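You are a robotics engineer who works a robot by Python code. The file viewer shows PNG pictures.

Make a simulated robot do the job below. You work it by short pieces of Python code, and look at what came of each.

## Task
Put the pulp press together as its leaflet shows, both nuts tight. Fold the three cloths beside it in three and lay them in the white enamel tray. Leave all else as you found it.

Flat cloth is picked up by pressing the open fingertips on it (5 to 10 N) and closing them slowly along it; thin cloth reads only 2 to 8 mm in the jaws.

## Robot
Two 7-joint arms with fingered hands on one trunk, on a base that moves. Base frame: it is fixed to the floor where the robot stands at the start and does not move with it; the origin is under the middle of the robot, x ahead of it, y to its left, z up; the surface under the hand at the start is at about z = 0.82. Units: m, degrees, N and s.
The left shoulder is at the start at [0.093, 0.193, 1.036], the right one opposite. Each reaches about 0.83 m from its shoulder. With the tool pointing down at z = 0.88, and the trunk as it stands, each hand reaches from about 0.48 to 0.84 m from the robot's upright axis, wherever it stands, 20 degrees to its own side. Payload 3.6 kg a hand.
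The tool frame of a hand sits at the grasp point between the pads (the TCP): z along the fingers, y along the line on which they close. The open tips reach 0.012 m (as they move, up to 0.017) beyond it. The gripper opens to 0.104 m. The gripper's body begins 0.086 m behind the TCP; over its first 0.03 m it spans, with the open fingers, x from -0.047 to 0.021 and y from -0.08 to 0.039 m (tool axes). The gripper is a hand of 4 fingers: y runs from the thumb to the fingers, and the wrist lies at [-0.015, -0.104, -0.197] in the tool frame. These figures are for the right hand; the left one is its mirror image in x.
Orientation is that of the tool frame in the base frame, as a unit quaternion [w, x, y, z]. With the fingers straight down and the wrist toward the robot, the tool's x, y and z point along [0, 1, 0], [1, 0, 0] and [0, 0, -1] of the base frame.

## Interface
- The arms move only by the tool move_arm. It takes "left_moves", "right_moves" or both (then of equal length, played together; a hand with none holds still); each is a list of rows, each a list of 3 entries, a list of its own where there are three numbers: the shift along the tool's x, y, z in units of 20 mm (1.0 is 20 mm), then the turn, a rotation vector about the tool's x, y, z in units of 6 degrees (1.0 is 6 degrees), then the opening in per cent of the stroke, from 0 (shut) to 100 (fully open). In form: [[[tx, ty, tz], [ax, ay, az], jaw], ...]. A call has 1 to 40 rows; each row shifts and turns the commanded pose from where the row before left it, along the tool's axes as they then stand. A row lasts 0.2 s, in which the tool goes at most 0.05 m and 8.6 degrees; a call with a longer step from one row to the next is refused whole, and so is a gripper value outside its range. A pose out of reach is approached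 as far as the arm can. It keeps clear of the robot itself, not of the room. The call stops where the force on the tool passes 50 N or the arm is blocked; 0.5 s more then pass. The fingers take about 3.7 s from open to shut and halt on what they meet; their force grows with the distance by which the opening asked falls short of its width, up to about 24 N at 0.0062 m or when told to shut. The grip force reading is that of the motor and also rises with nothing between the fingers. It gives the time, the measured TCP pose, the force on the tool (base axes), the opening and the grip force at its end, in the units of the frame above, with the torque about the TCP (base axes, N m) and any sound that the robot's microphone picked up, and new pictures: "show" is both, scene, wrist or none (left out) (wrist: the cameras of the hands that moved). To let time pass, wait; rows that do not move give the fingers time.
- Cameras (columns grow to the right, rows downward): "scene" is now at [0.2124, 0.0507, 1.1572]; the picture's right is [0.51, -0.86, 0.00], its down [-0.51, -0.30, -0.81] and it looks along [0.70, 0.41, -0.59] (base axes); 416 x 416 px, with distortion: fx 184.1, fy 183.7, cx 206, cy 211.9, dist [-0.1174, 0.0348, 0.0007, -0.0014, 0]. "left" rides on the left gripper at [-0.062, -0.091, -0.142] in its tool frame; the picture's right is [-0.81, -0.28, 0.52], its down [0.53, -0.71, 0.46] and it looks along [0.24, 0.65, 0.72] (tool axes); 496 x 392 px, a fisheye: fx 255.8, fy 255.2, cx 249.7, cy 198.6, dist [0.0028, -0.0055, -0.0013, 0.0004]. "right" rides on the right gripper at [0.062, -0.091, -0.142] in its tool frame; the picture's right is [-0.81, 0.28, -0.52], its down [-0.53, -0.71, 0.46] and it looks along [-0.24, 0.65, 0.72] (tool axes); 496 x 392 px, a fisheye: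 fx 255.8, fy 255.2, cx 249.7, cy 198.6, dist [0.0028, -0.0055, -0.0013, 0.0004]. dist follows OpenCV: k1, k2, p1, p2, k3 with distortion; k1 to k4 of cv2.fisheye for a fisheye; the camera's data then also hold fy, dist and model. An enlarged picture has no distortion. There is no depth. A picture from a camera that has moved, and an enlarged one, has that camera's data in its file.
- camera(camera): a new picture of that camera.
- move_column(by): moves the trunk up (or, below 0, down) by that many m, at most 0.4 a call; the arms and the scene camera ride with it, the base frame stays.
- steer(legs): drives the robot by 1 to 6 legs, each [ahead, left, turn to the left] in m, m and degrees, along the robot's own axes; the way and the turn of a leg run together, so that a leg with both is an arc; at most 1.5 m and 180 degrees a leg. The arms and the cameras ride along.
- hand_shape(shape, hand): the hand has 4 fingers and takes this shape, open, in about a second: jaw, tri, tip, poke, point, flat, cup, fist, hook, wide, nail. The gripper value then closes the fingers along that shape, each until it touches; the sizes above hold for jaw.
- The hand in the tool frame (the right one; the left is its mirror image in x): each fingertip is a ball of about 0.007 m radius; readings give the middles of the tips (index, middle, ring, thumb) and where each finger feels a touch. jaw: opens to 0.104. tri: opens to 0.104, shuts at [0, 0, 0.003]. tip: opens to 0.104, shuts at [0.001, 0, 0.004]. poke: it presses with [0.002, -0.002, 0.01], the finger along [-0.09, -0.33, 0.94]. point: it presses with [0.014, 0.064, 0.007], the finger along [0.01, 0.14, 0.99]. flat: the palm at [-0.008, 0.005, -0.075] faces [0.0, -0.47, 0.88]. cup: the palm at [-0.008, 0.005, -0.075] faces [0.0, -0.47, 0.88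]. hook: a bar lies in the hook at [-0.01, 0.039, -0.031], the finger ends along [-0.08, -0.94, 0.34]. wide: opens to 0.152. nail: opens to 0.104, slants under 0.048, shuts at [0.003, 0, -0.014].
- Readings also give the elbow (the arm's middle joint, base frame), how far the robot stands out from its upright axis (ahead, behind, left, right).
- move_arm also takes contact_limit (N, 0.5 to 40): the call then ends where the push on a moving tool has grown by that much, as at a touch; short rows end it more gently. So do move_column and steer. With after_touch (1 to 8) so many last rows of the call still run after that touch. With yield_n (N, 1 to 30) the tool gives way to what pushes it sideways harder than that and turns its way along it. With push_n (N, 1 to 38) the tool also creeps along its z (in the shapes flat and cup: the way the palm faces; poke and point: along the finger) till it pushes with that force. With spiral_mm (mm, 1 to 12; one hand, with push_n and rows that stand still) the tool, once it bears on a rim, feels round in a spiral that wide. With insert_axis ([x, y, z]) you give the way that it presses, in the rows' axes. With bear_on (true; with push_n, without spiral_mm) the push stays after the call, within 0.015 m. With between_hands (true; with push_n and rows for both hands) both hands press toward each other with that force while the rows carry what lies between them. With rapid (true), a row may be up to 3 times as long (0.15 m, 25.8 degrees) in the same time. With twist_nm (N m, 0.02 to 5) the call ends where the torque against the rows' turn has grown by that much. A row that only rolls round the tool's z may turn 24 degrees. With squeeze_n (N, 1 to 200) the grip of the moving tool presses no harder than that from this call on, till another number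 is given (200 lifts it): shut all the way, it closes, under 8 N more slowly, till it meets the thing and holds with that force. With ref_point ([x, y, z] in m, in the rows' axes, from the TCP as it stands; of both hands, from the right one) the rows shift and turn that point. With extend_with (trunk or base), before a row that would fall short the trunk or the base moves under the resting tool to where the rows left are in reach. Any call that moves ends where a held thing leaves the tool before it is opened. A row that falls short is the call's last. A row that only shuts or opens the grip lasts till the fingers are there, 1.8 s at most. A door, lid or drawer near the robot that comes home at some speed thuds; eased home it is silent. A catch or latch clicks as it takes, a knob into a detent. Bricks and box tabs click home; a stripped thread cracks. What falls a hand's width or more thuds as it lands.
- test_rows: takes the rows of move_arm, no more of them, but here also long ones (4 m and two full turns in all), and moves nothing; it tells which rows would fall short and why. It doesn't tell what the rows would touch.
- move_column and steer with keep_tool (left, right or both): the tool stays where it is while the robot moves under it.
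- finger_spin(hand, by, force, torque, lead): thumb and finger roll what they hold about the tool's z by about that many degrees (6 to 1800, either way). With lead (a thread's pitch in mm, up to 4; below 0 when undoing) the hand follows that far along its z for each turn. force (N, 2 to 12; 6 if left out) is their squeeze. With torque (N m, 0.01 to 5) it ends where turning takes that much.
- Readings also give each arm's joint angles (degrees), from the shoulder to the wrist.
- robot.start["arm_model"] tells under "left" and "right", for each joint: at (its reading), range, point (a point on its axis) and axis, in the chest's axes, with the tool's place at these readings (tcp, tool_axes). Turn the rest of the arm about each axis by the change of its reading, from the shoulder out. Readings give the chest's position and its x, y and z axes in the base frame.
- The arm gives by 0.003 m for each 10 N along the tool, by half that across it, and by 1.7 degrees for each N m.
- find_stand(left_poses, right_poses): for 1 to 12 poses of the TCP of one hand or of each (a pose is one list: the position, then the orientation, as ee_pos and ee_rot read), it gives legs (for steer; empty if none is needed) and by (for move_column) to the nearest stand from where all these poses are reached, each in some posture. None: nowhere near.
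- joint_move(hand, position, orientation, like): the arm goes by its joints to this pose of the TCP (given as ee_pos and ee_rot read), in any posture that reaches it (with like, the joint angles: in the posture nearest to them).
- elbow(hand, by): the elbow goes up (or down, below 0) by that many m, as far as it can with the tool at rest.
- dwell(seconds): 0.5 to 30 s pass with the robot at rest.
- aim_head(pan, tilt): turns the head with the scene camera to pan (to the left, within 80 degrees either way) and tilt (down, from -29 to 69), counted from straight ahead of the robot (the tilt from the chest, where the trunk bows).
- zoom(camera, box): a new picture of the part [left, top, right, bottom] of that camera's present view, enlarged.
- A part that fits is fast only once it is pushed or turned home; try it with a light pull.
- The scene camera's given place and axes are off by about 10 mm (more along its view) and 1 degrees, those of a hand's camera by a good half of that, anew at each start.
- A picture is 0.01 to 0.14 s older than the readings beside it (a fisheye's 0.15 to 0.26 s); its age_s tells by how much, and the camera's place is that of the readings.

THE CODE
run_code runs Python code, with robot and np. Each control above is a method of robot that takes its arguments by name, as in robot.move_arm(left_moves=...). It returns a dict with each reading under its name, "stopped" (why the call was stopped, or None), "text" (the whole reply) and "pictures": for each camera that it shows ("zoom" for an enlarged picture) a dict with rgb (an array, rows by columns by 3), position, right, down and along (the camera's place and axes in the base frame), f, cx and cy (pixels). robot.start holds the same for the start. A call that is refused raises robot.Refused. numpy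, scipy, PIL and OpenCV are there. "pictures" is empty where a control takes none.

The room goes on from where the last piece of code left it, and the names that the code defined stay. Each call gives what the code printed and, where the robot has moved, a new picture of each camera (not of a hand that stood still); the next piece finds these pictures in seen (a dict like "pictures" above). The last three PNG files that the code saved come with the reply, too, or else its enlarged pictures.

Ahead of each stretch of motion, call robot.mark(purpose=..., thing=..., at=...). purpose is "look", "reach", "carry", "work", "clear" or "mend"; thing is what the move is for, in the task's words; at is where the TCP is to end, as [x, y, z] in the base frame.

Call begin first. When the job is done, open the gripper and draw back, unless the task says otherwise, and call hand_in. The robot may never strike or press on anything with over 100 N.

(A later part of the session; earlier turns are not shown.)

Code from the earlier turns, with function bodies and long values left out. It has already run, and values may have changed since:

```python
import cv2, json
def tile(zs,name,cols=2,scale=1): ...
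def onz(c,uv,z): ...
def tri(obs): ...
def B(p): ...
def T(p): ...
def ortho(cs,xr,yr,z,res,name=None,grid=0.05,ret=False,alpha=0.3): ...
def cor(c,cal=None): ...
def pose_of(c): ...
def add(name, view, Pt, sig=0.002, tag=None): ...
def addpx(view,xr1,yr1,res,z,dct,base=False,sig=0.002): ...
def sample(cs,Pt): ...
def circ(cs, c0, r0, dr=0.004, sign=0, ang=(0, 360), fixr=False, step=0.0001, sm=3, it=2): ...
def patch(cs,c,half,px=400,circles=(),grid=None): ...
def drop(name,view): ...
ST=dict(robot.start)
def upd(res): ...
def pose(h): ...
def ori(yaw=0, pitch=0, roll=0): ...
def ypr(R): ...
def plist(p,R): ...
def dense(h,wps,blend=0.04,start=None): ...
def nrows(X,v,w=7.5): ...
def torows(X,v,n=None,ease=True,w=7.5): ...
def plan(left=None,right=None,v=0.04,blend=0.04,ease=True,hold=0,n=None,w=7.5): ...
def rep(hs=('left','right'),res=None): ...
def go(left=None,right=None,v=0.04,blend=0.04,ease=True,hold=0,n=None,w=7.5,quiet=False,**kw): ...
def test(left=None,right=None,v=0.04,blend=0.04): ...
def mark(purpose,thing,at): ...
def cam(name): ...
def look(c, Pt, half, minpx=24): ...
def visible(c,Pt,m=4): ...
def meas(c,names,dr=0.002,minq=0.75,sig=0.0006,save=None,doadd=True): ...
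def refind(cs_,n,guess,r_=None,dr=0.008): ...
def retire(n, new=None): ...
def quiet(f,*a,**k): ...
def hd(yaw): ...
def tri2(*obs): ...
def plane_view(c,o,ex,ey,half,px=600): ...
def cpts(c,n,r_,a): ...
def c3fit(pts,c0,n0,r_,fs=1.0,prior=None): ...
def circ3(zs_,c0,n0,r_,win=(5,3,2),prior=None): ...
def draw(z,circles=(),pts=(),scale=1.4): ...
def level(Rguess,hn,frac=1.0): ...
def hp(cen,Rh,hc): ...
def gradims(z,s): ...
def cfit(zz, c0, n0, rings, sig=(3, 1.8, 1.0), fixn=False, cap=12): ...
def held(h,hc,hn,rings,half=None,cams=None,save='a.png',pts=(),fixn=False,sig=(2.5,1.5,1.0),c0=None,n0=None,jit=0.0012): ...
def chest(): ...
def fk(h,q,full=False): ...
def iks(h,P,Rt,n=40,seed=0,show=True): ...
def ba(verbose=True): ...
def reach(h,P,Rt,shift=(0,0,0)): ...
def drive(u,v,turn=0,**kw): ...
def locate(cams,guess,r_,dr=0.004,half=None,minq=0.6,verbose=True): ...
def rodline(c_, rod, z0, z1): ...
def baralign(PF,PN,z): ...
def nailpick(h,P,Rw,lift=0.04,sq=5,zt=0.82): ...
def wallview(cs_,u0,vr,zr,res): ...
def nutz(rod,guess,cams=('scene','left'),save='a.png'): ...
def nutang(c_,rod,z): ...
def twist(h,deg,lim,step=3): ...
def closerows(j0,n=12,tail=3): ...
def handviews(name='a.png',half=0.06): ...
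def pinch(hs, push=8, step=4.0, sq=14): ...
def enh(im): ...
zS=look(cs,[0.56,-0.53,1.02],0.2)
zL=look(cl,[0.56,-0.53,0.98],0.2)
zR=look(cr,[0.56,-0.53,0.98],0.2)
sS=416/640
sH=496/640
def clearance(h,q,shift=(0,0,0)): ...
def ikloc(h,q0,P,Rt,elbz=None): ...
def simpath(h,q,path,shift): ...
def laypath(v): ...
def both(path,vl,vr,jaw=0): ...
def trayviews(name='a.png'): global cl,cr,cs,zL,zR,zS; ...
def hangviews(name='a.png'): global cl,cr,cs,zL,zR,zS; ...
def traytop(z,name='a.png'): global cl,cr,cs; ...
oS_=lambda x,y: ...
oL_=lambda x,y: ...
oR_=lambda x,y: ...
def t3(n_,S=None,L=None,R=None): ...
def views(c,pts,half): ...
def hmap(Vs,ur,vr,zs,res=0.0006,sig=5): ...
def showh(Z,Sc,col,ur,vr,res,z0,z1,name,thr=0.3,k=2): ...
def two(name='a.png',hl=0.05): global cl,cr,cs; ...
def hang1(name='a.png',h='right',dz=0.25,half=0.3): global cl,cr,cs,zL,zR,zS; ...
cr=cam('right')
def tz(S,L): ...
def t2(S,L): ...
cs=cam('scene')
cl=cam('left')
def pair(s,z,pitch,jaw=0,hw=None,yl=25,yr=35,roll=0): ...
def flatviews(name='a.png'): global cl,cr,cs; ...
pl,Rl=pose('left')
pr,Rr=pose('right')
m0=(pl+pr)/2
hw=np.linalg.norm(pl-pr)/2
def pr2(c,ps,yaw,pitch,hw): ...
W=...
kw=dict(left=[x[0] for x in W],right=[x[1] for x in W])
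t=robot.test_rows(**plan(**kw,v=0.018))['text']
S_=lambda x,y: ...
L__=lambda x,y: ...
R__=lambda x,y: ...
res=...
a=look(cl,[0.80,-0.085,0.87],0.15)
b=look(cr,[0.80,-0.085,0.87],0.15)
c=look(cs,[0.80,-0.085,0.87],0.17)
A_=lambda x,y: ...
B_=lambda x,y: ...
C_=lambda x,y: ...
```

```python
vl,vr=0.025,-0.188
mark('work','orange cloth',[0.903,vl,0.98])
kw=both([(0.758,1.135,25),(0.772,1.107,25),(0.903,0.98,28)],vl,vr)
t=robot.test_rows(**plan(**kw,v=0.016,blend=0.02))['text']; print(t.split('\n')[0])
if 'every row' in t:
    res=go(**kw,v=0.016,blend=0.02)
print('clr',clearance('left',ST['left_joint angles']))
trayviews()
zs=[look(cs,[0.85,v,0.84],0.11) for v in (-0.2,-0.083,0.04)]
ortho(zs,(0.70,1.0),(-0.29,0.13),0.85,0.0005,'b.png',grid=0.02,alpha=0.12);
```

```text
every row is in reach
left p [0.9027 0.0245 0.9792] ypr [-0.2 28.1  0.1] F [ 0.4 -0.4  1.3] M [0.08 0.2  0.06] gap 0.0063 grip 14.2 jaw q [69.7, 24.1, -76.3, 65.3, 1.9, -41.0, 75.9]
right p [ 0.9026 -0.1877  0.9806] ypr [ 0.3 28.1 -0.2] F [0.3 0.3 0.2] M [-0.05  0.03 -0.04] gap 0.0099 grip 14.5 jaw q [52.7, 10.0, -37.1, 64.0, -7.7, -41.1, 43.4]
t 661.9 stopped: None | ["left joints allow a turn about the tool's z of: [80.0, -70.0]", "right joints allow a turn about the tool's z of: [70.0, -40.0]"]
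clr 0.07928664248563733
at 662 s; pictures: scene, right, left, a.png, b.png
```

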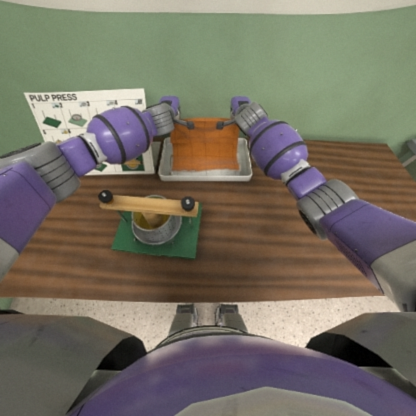

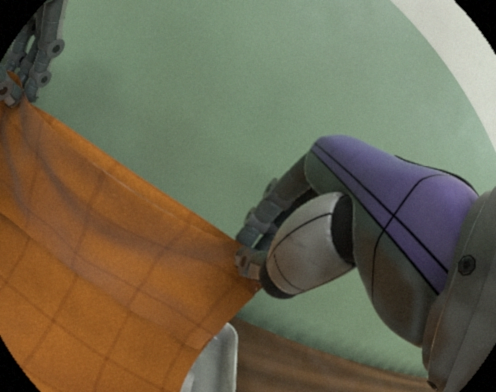

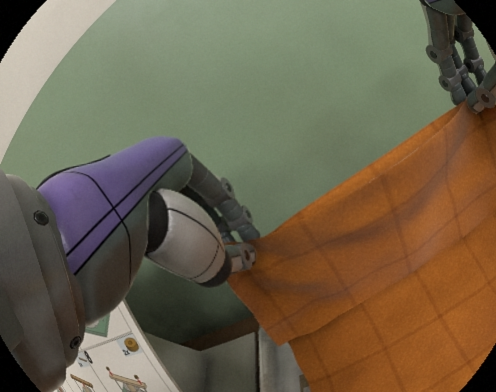

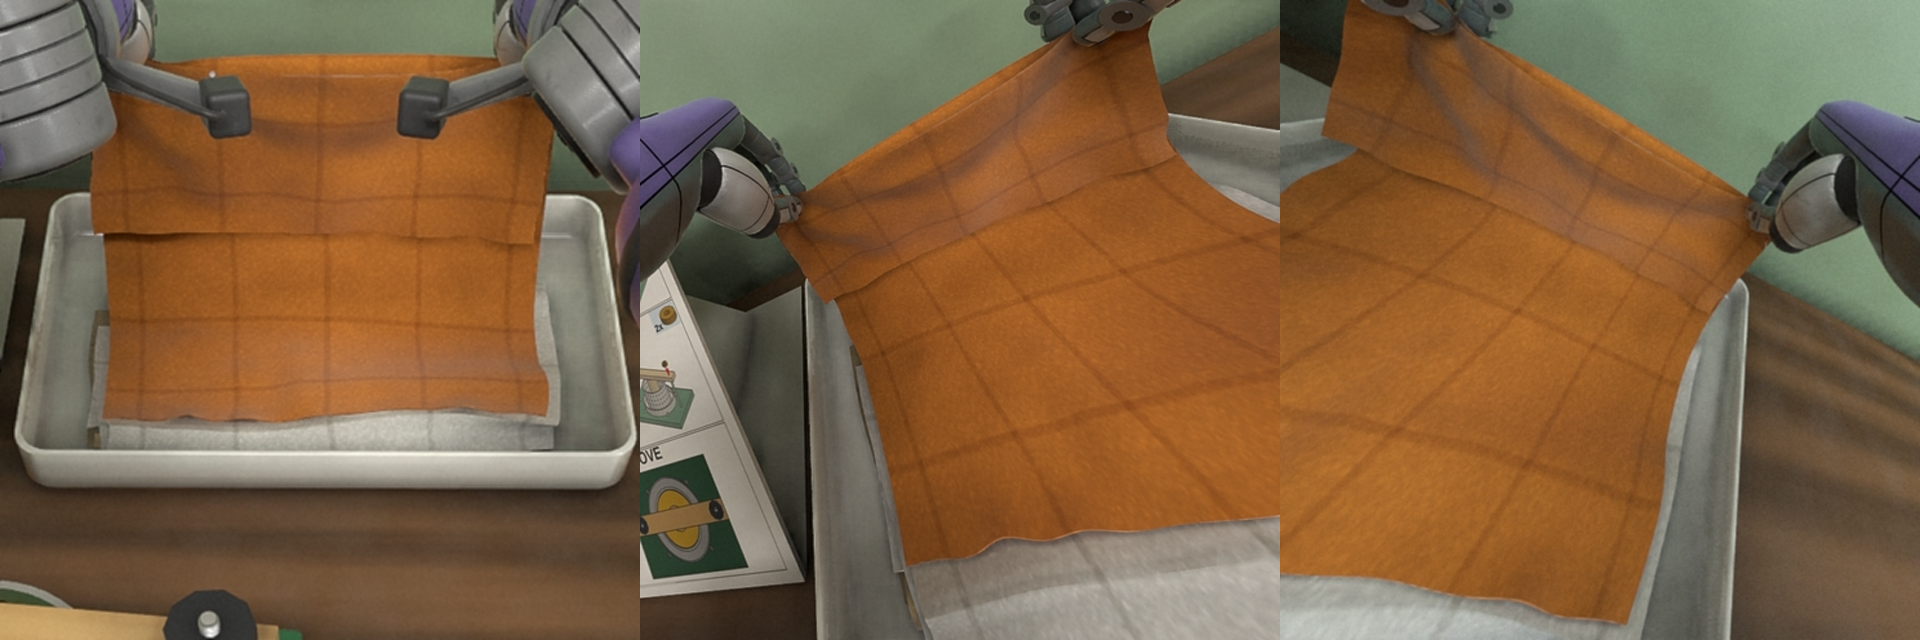

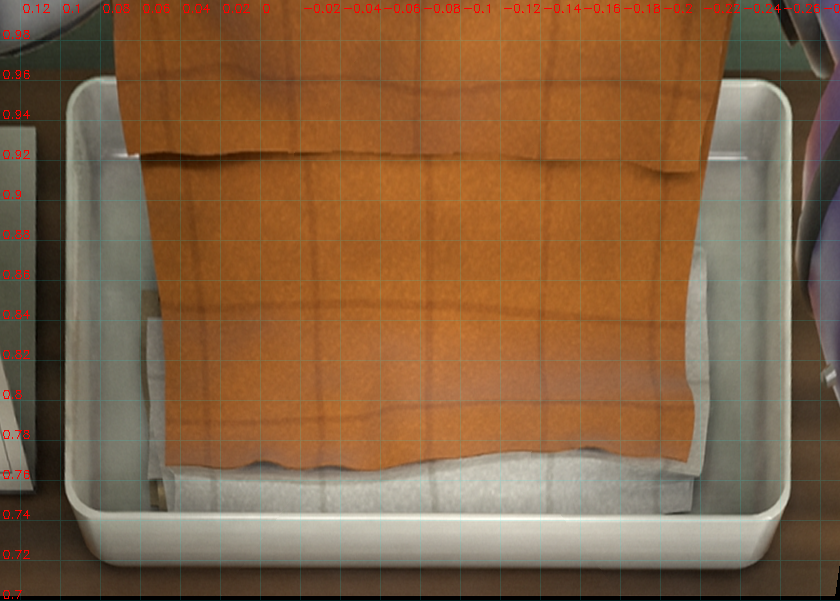

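```python
mark('work','orange cloth',[0.797,vl,0.872])
kw=both([(0.899,0.957,26),(0.848,0.917,15),(0.797,0.873,4)],vl,vr)
t=robot.test_rows(**plan(**kw,v=0.013,blend=0.015))['text']; print(t.split('\n')[0])
simpath('left',ST['left_joint angles'],[(w[0],w[1]) for w in kw['left']],np.zeros(3))
if 'every row' in t:
    res=go(**kw,v=0.013,blend=0.015)
print('clr',clearance('left',ST['left_joint angles']))
trayviews()
zs=[look(cs,[0.85,v,0.84],0.11) for v in (-0.2,-0.083,0.04)]
ortho(zs,(0.70,1.0),(-0.29,0.13),0.852,0.0005,'b.png',grid=0.02,alpha=0.12);
```

```text
every row is in reach
[0.899 0.025 0.957] q [ 69  23 -77  62   3 -39  76] elb [0.485 0.195 1.161] clr 0.071 err 0.0
[0.848 0.025 0.917] q [ 68  26 -80  69  16 -46  69] elb [0.477 0.212 1.159] clr 0.058 err 0.0
[0.797 0.025 0.873] q [ 66  28 -81  72  26 -50  65] elb [0.47  0.219 1.152] clr 0.042 err 0.0
left p [0.7968 0.0249 0.8742] ypr [0.4 3.9 0.2] F [ 0.3 -0.4 -0.4] M [ 0.09 -0.    0.05] gap 0.0063 grip 14.0 jaw q [65.8, 27.5, -81.0, 72.3, 25.9, -50.9, 64.6]
right p [ 0.7972 -0.1875  0.8724] ypr [-0.   4.   0.2] F [ 0.9 -0.   0.2] M [-0.02  0.09  0.01] gap 0.0099 grip 14.3 jaw q [44.6, 12.2, -38.0, 70.4, 7.5, -58.7, 35.4]
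t 665.4 stopped: None | ["left joints allow a turn about the tool's z of: [30.0, -80.0]", "right joints allow a turn about the tool's z of: [70.0, -70.0]"]
clr 0.04242224762568568
at 665 s; pictures: scene, right, left, a.png, b.png
```

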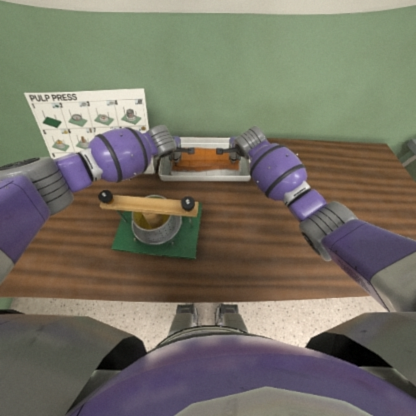

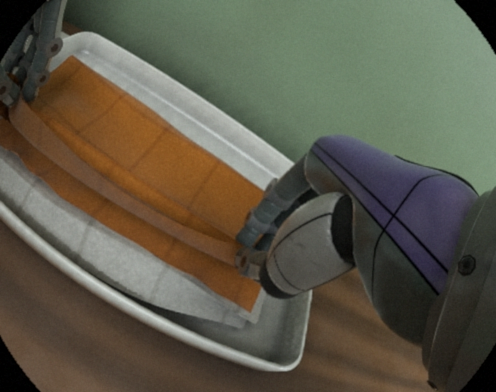

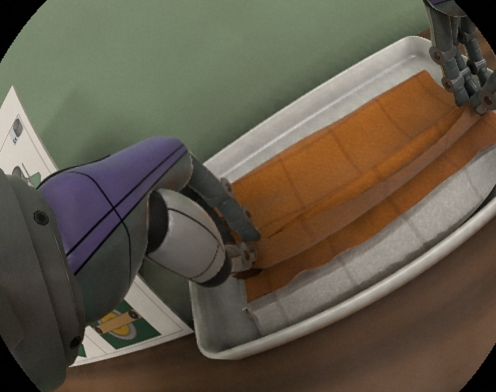

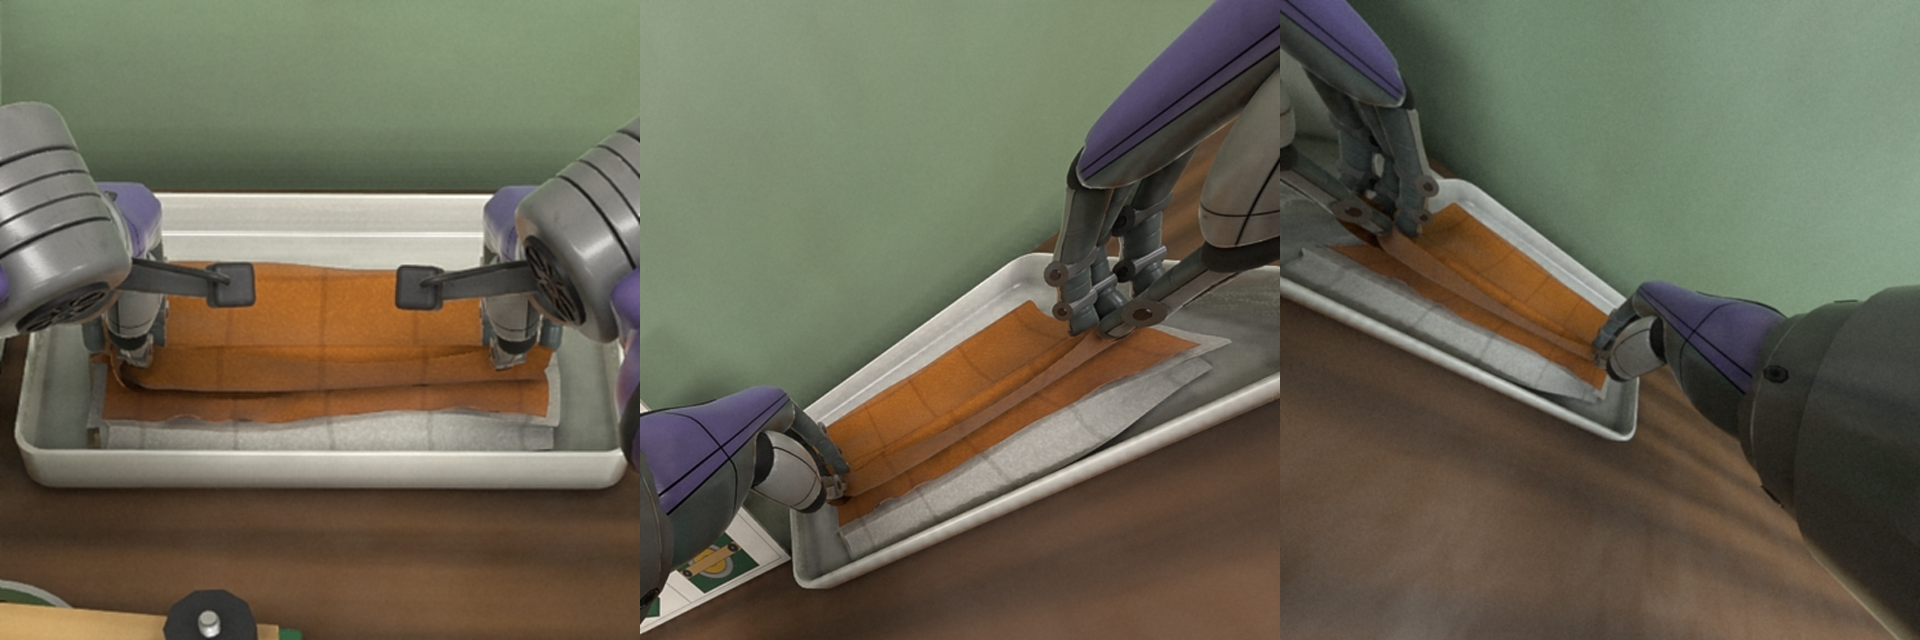

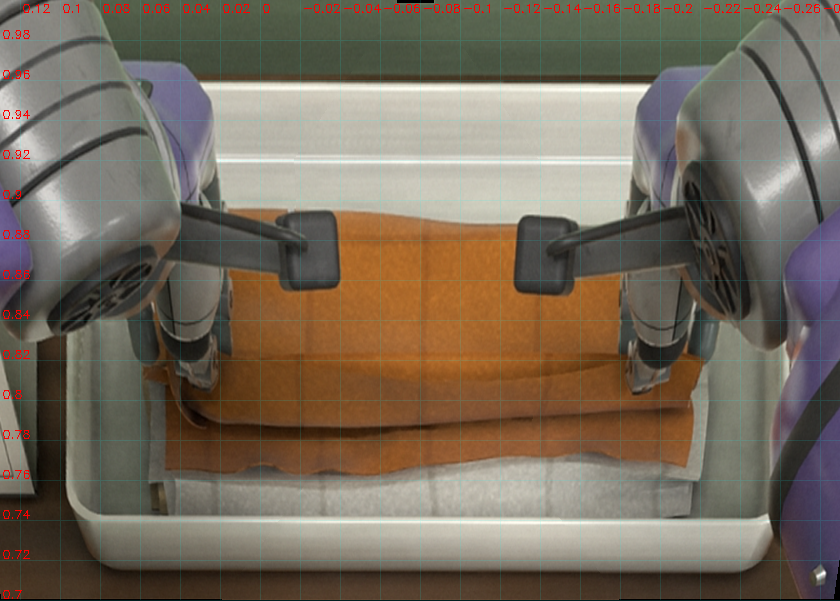

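```python
mark('clear','orange cloth',[0.775,vl,0.97])
kw=both([(0.790,0.872,0,32)],vl,vr)
res=go(**kw,n=7,ease=False,contact_limit=6,quiet=True); print(res['stopped'])
kw=both([(0.786,0.897,0,38),(0.772,0.97,0,60)],vl,vr)
res=go(**kw,v=0.025)
traytop(0.852)
```

```text
None
left p [0.7713 0.0254 0.9699] ypr [ 0.  -0.  -0.2] F [ 0.4 -0.4 -0.4] M [0.06 0.03 0.04] gap 0.0615 grip 0.0 jaw q [74.6, 35.0, -79.5, 89.5, 38.1, -65.4, 61.9]
right p [ 0.7713 -0.1883  0.9692] ypr [-0.1  0.1 -0.1] F [0.2 0.2 0. ] M [-0.03  0.01  0.  ] gap 0.0606 grip 0.1 jaw q [48.4, 16.0, -36.3, 88.1, 14.4, -80.7, 34.4]
t 669.3 stopped: None | ["left joints allow a turn about the tool's z of: [100.0, -100.0]", "right joints allow a turn about the tool's z of: [90.0, -100.0]"]
at 669 s; pictures: scene, right, left, a.png
```

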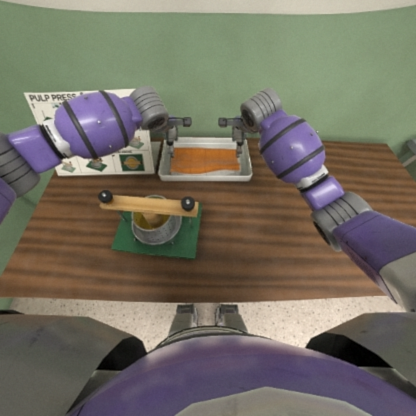

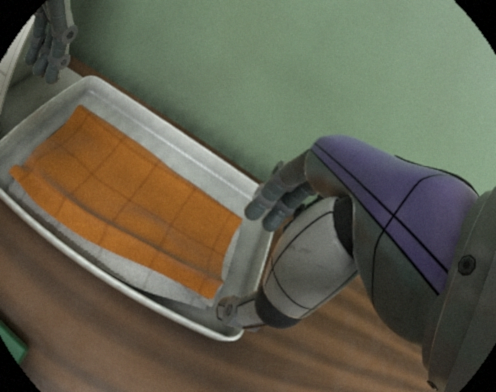

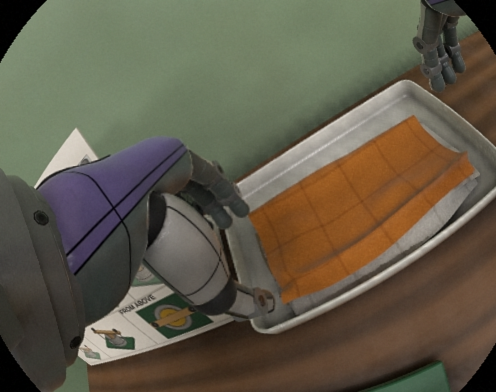

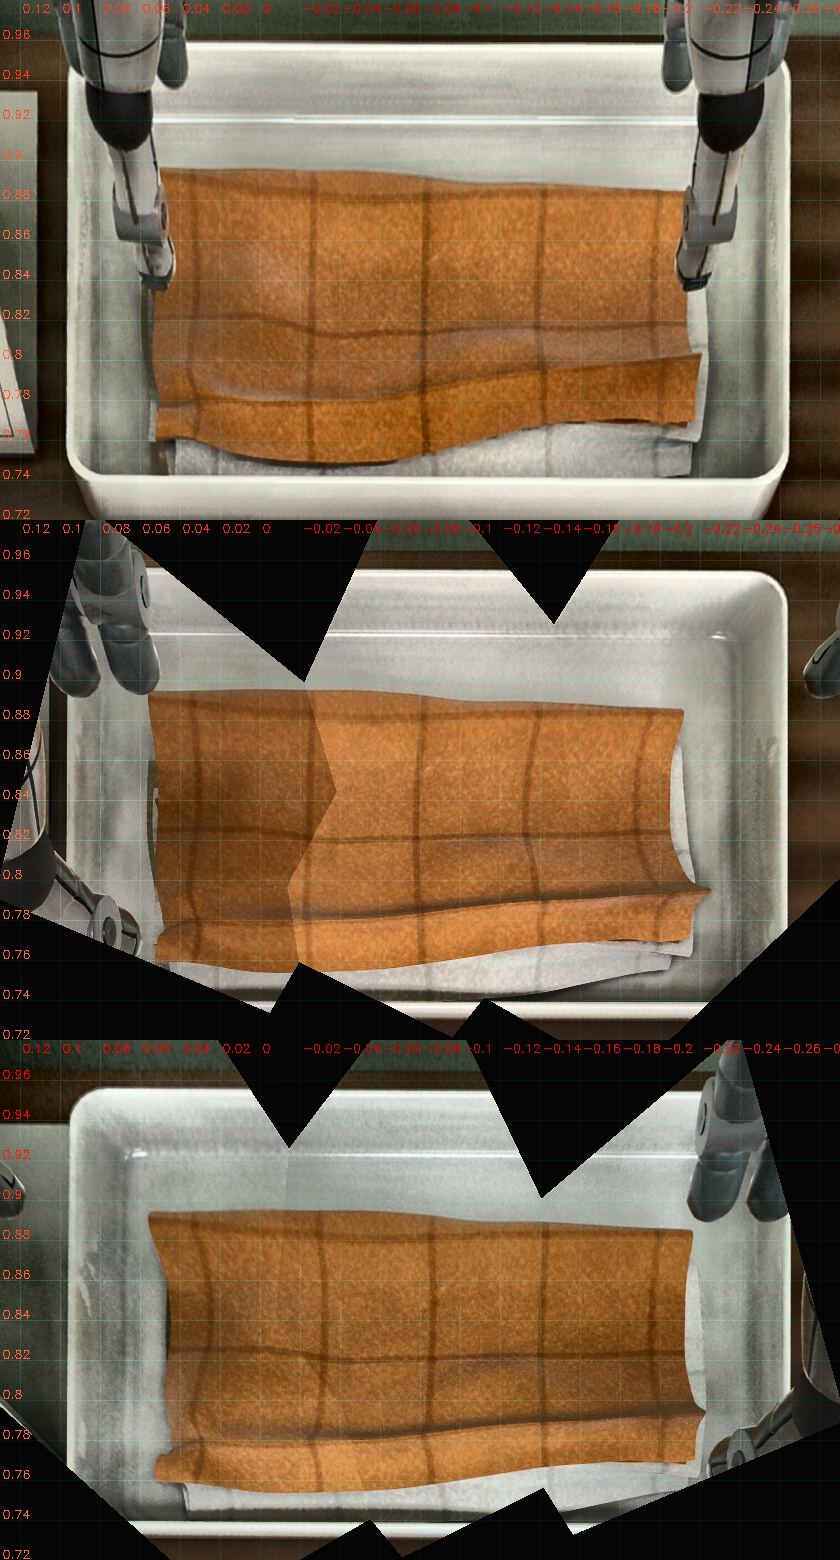

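```python
pts=[[u,v,0.85] for u in(0.79,0.86) for v in(0.02,-0.08,-0.18)]
VL=views(cl,pts,0.07);VR=views(cr,pts,0.07);VS=views(cs,pts,0.07)
UR,VR_=(0.73,0.92),(-0.25,0.09)
Z,Sc,col=hmap([VL,VR,VS],UR,VR_,np.arange(0.825,0.885,0.0015),res=0.0007,sig=6)
showh(Z,Sc,col,UR,VR_,0.0007,0.825,0.885,'a.png')
e=[look(cr,[0.81,0.05,0.85],0.07),look(cl,[0.81,-0.21,0.85],0.07),look(cl,[0.81,0.05,0.85],0.07),look(cr,[0.81,-0.21,0.85],0.07)]
tile([enh(cv2.resize(x['rgb'],(800,800),interpolation=cv2.INTER_CUBIC)) for x in e],'b.png',2,1)
```

```text
at 669 s; pictures: a.png, b.png
```

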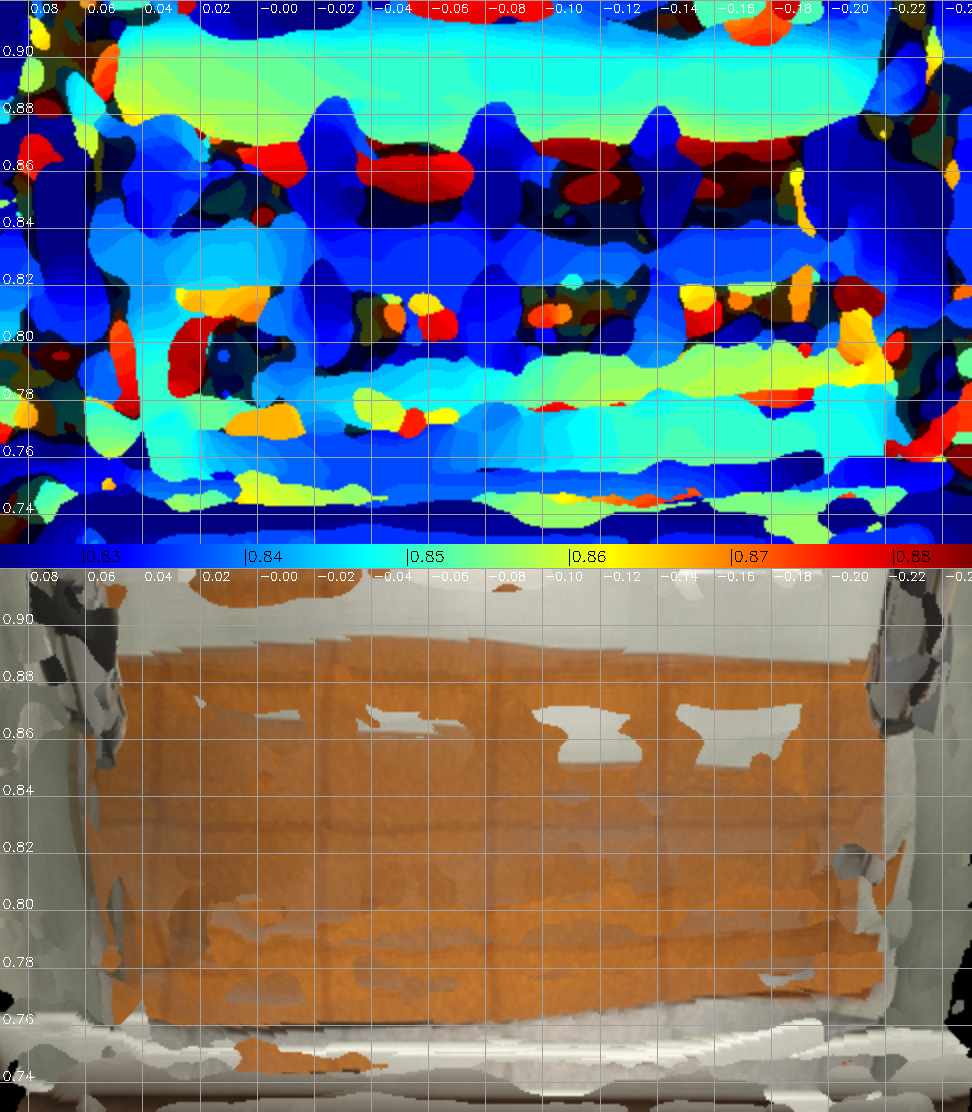

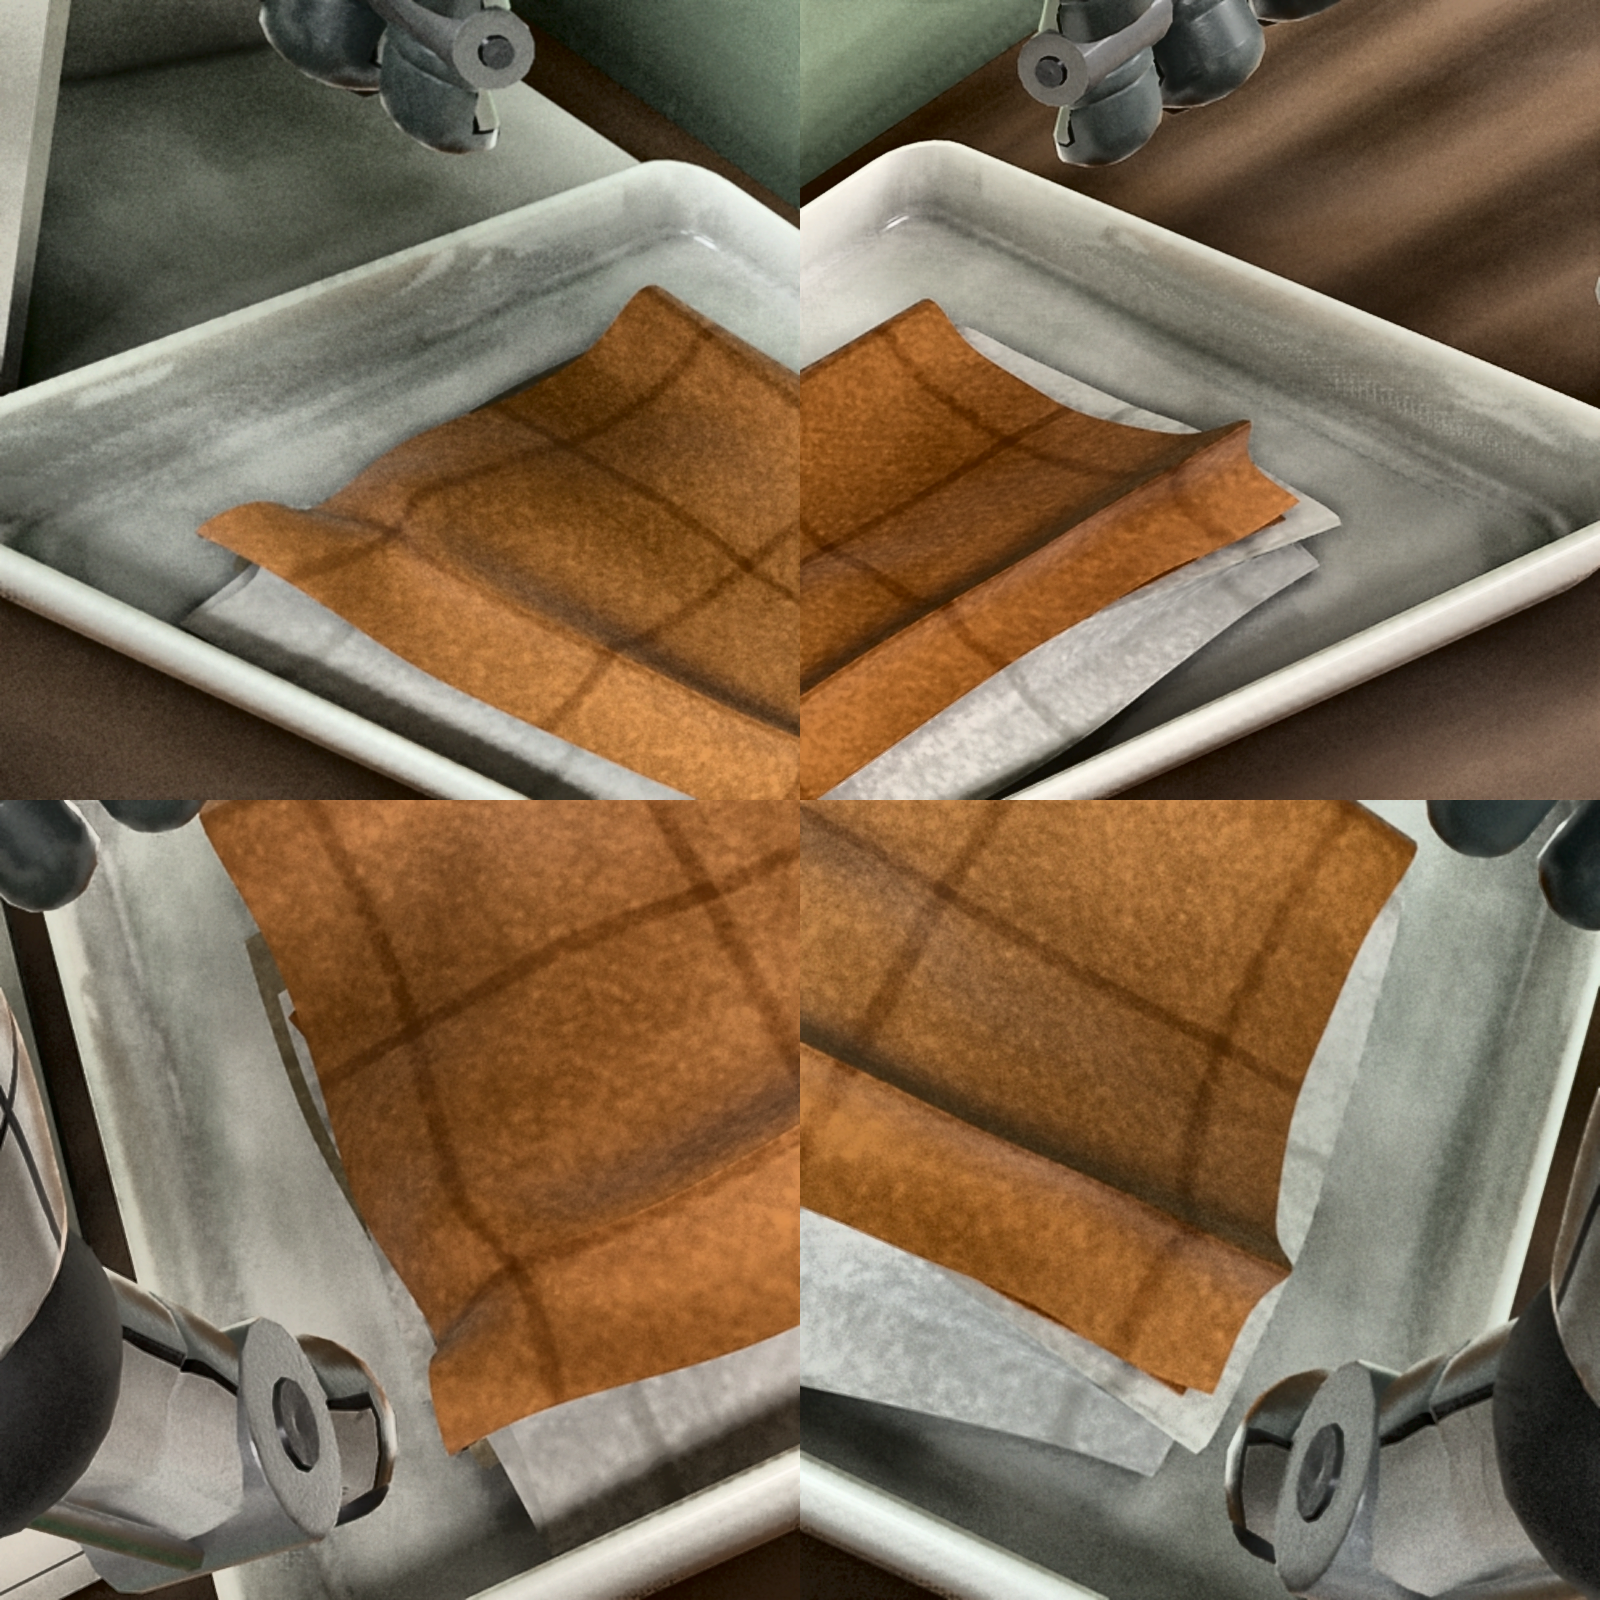

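```python
e=[look(cl,[0.855,0.055,0.835],0.045,16),look(cr,[0.855,0.055,0.835],0.045,16),look(cs,[0.855,0.055,0.835],0.045,16),look(cr,[0.855,-0.215,0.835],0.045,16),look(cl,[0.855,-0.215,0.835],0.045,16),look(cs,[0.855,-0.215,0.835],0.045,16)]
tile([enh(cv2.resize(x['rgb'],(640,640),interpolation=cv2.INTER_CUBIC)) for x in e],'b.png',3,1)
```

```text
at 669 s; pictures: b.png
```

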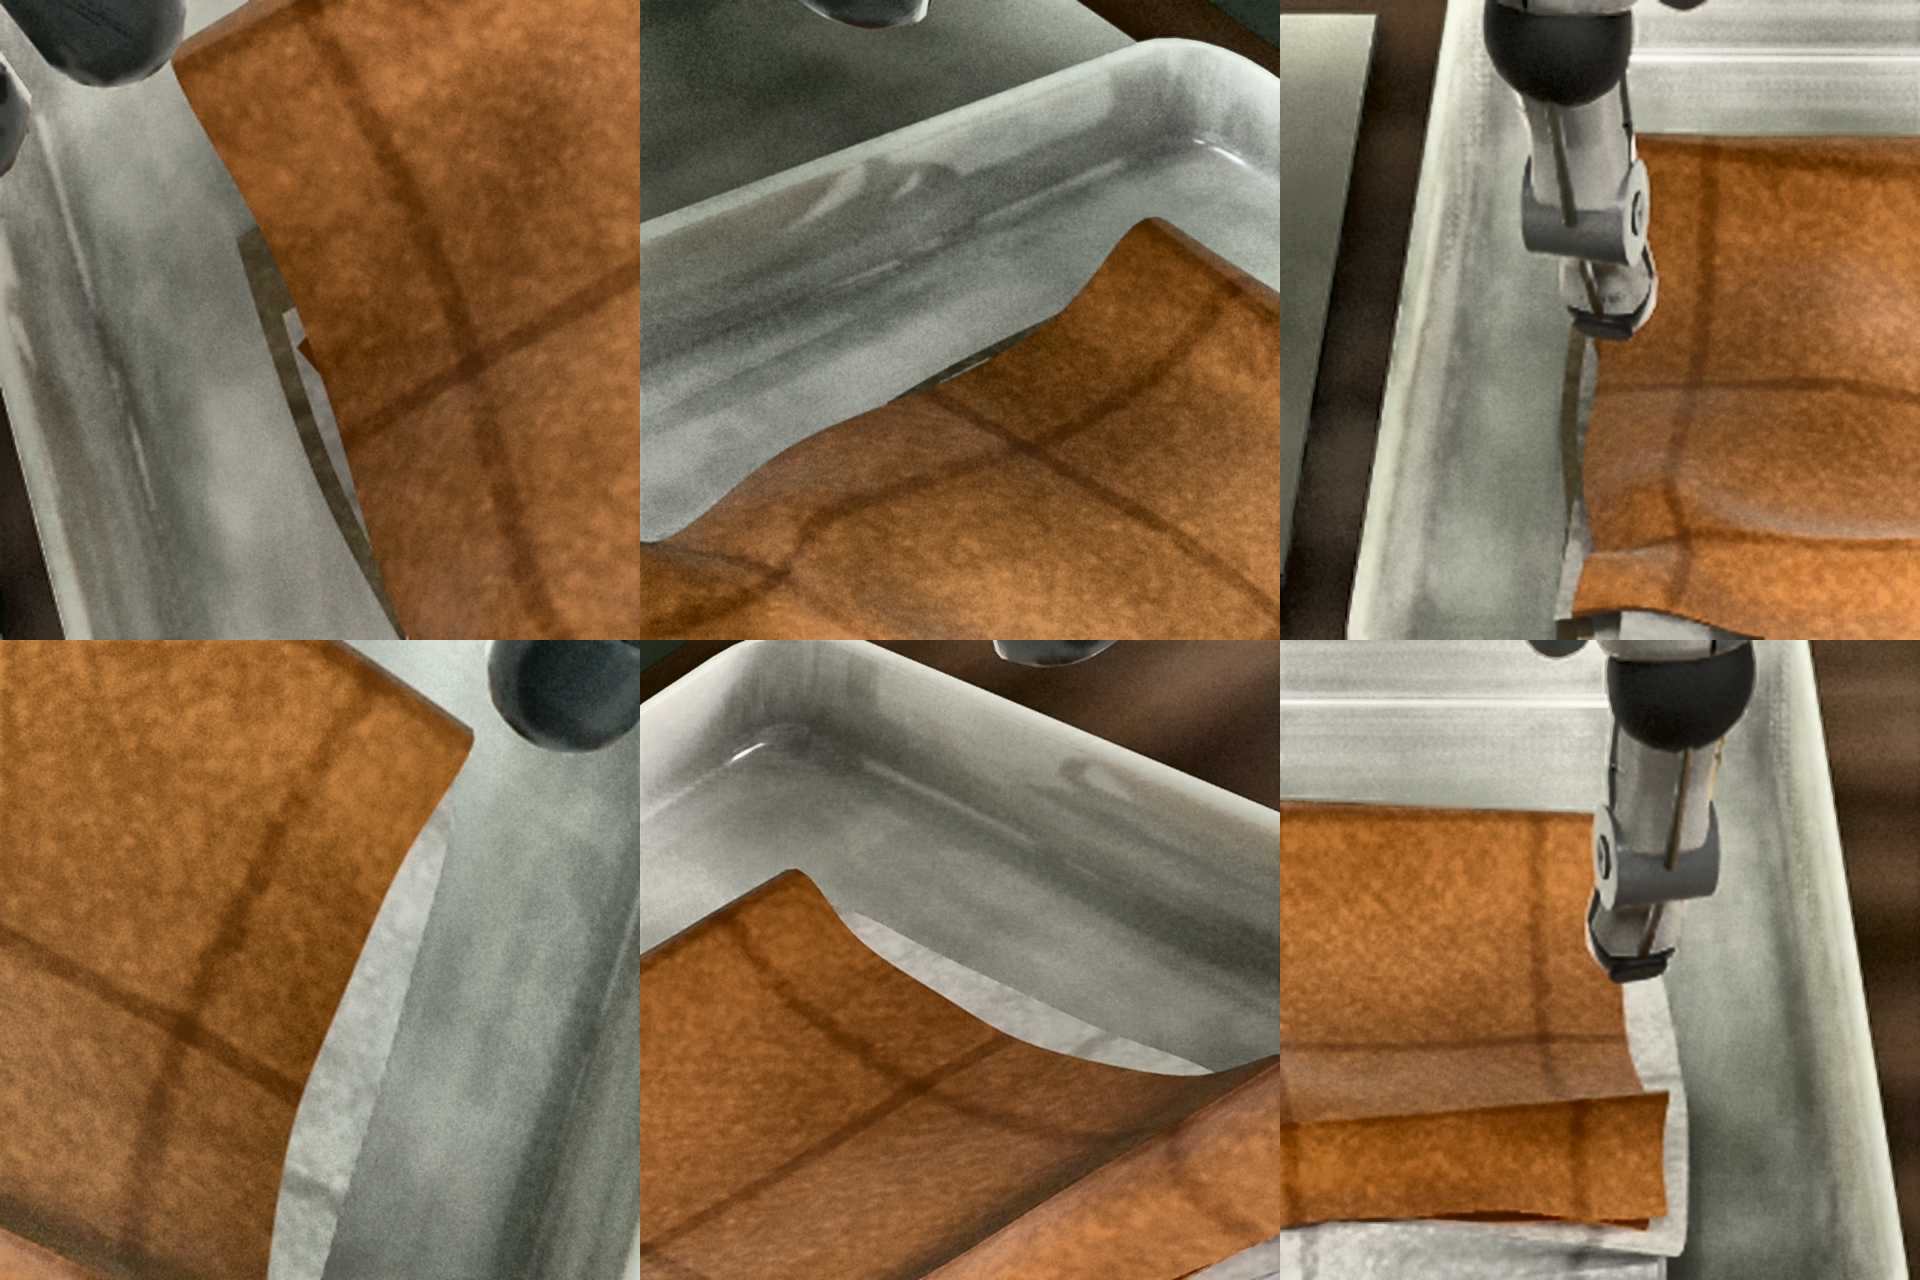

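```python
s=496/640
for n_,p,z in(('beige inner',(237,238),0.826),('white inner',(283,314),0.830),('orange inner',(298,346),0.834)):
    print(n_,np.round(T(onz(cor(e[0]),(p[0]*s,p[1]*s),z)),4))
print('far L',tri2((e[0],(173*s,62*s)),(e[1],((1152-640)*s,217*s))))
print('far R',tri2((e[3],(472*s,(738-640)*s)),(e[4],((797-640)*s,(869-640)*s))))
print('cross L',tri2((e[0],(470*s,368*s)),(e[1],((1032-640)*s,447*s))))
print('cross R',tri2((e[3],(187*s,(1030-640)*s)),(e[4],((918-640)*s,(1087-640)*s))))
print('white inner',tri2((e[0],(283*s,314*s)),(e[1],((988-640)*s,358*s))))
```

```text
beige inner [0.8779 0.0651 0.826 ]
white inner [0.8598 0.0609 0.83  ]
orange inner [0.8515 0.059  0.834 ]
far L (array([0.89379062, 0.05644541, 0.85072506]), [0.0003, 0.0003])
far R (array([ 0.89539288, -0.22129797,  0.83726832]), [0.0, 0.0])
cross L (array([0.8367296 , 0.03776744, 0.8317544 ]), [0.0003, 0.0003])
cross R (array([ 0.83744084, -0.20243794,  0.82654203]), [0.0002, 0.0002])
white inner (array([0.85212113, 0.05782131, 0.83569286]), [0.0035, 0.0035])
at 669 s; pictures: none, as the robot has not moved
```

```python
kw=dict(left=[([0.70,0.09,1.12],ori(0,20),100)],right=[([0.70,-0.27,1.12],ori(0,20),100)])
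t=robot.test_rows(**plan(**kw,v=0.025))['text']; print(t.split('\n')[0])
simpath('left',ST['left_joint angles'],[(w[0],w[1]) for w in kw['left']],np.zeros(3))
mark('clear','orange cloth',[0.70,0.09,1.12])
if 'every row' in t: res=go(**kw,v=0.025)
cs=cam('scene')
f=[look(cs,[0.85,-0.083,0.85],0.2),look(cs,[0.545,0.075,0.92],0.17)]
tile([cv2.resize(x['rgb'],(900,900),interpolation=cv2.INTER_CUBIC) for x in f],'a.png',2,1)
```

```text
every row is in reach
[0.7  0.09 1.12] q [ 77  60 -72 129  27 -74  72] elb [0.394 0.357 1.246] clr 0.179 err 0.0
left p [0.7012 0.0896 1.1206] ypr [-0.5 20.2  0.1] F [ 0.3 -0.2  0.5] M [0.07 0.07 0.04] gap 0.0978 grip 0.0 jaw q [77.5, 60.3, -72.8, 128.7, 27.3, -73.1, 71.9]
right p [ 0.7007 -0.2701  1.1208] ypr [-0.2 19.7  0.1] F [0.4 0.3 0.3] M [-0.05  0.07 -0.02] gap 0.0996 grip 0.0 jaw q [40.1, 35.0, -23.7, 128.3, 17.6, -89.0, 37.8]
t 671.7 stopped: None | ["left joints allow a turn about the tool's z of: [230.0, -100.0]", "right joints allow a turn about the tool's z of: [90.0, -230.0]"]
at 672 s; pictures: scene, right, left, a.png
```

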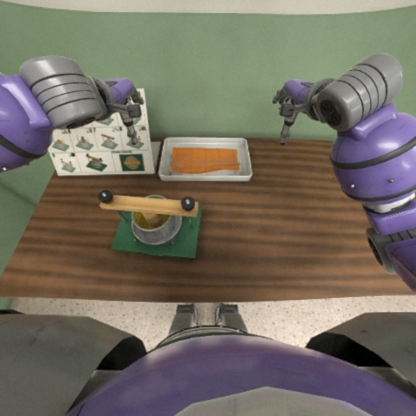

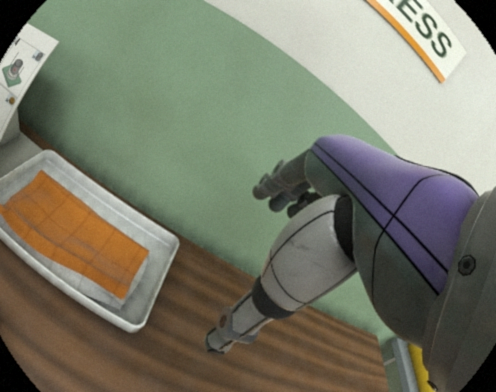

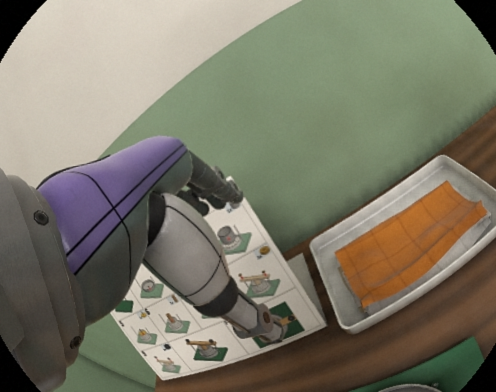

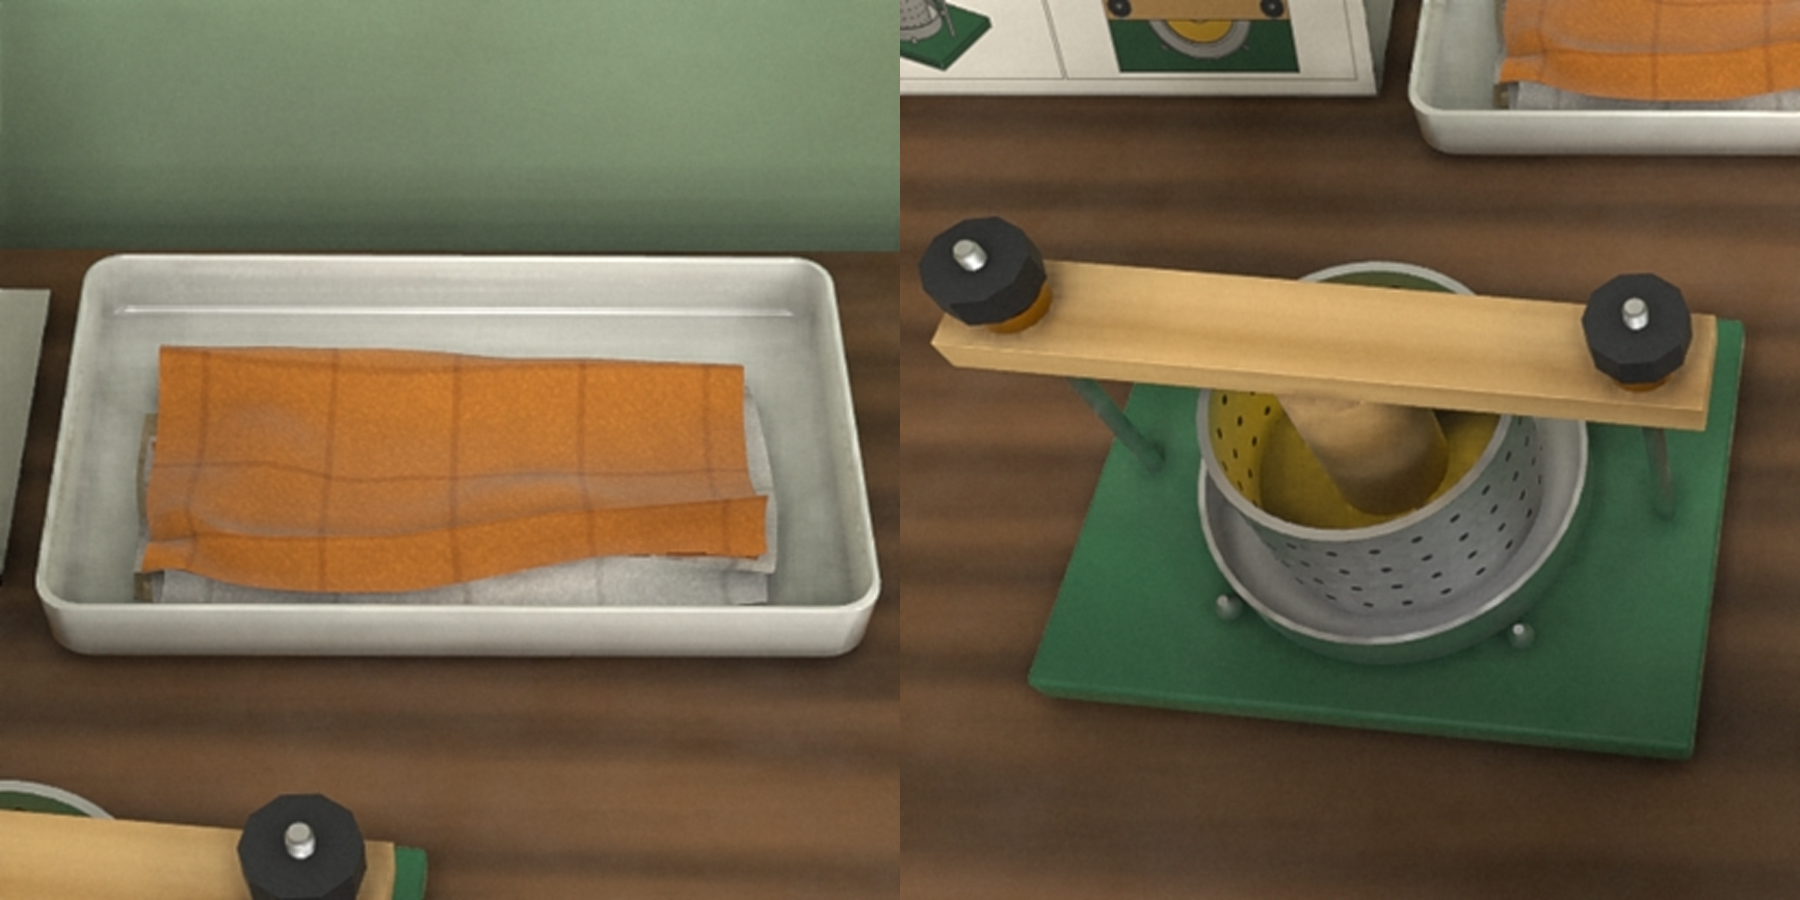

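Request:
hand_in()

```text
Handed in.
```

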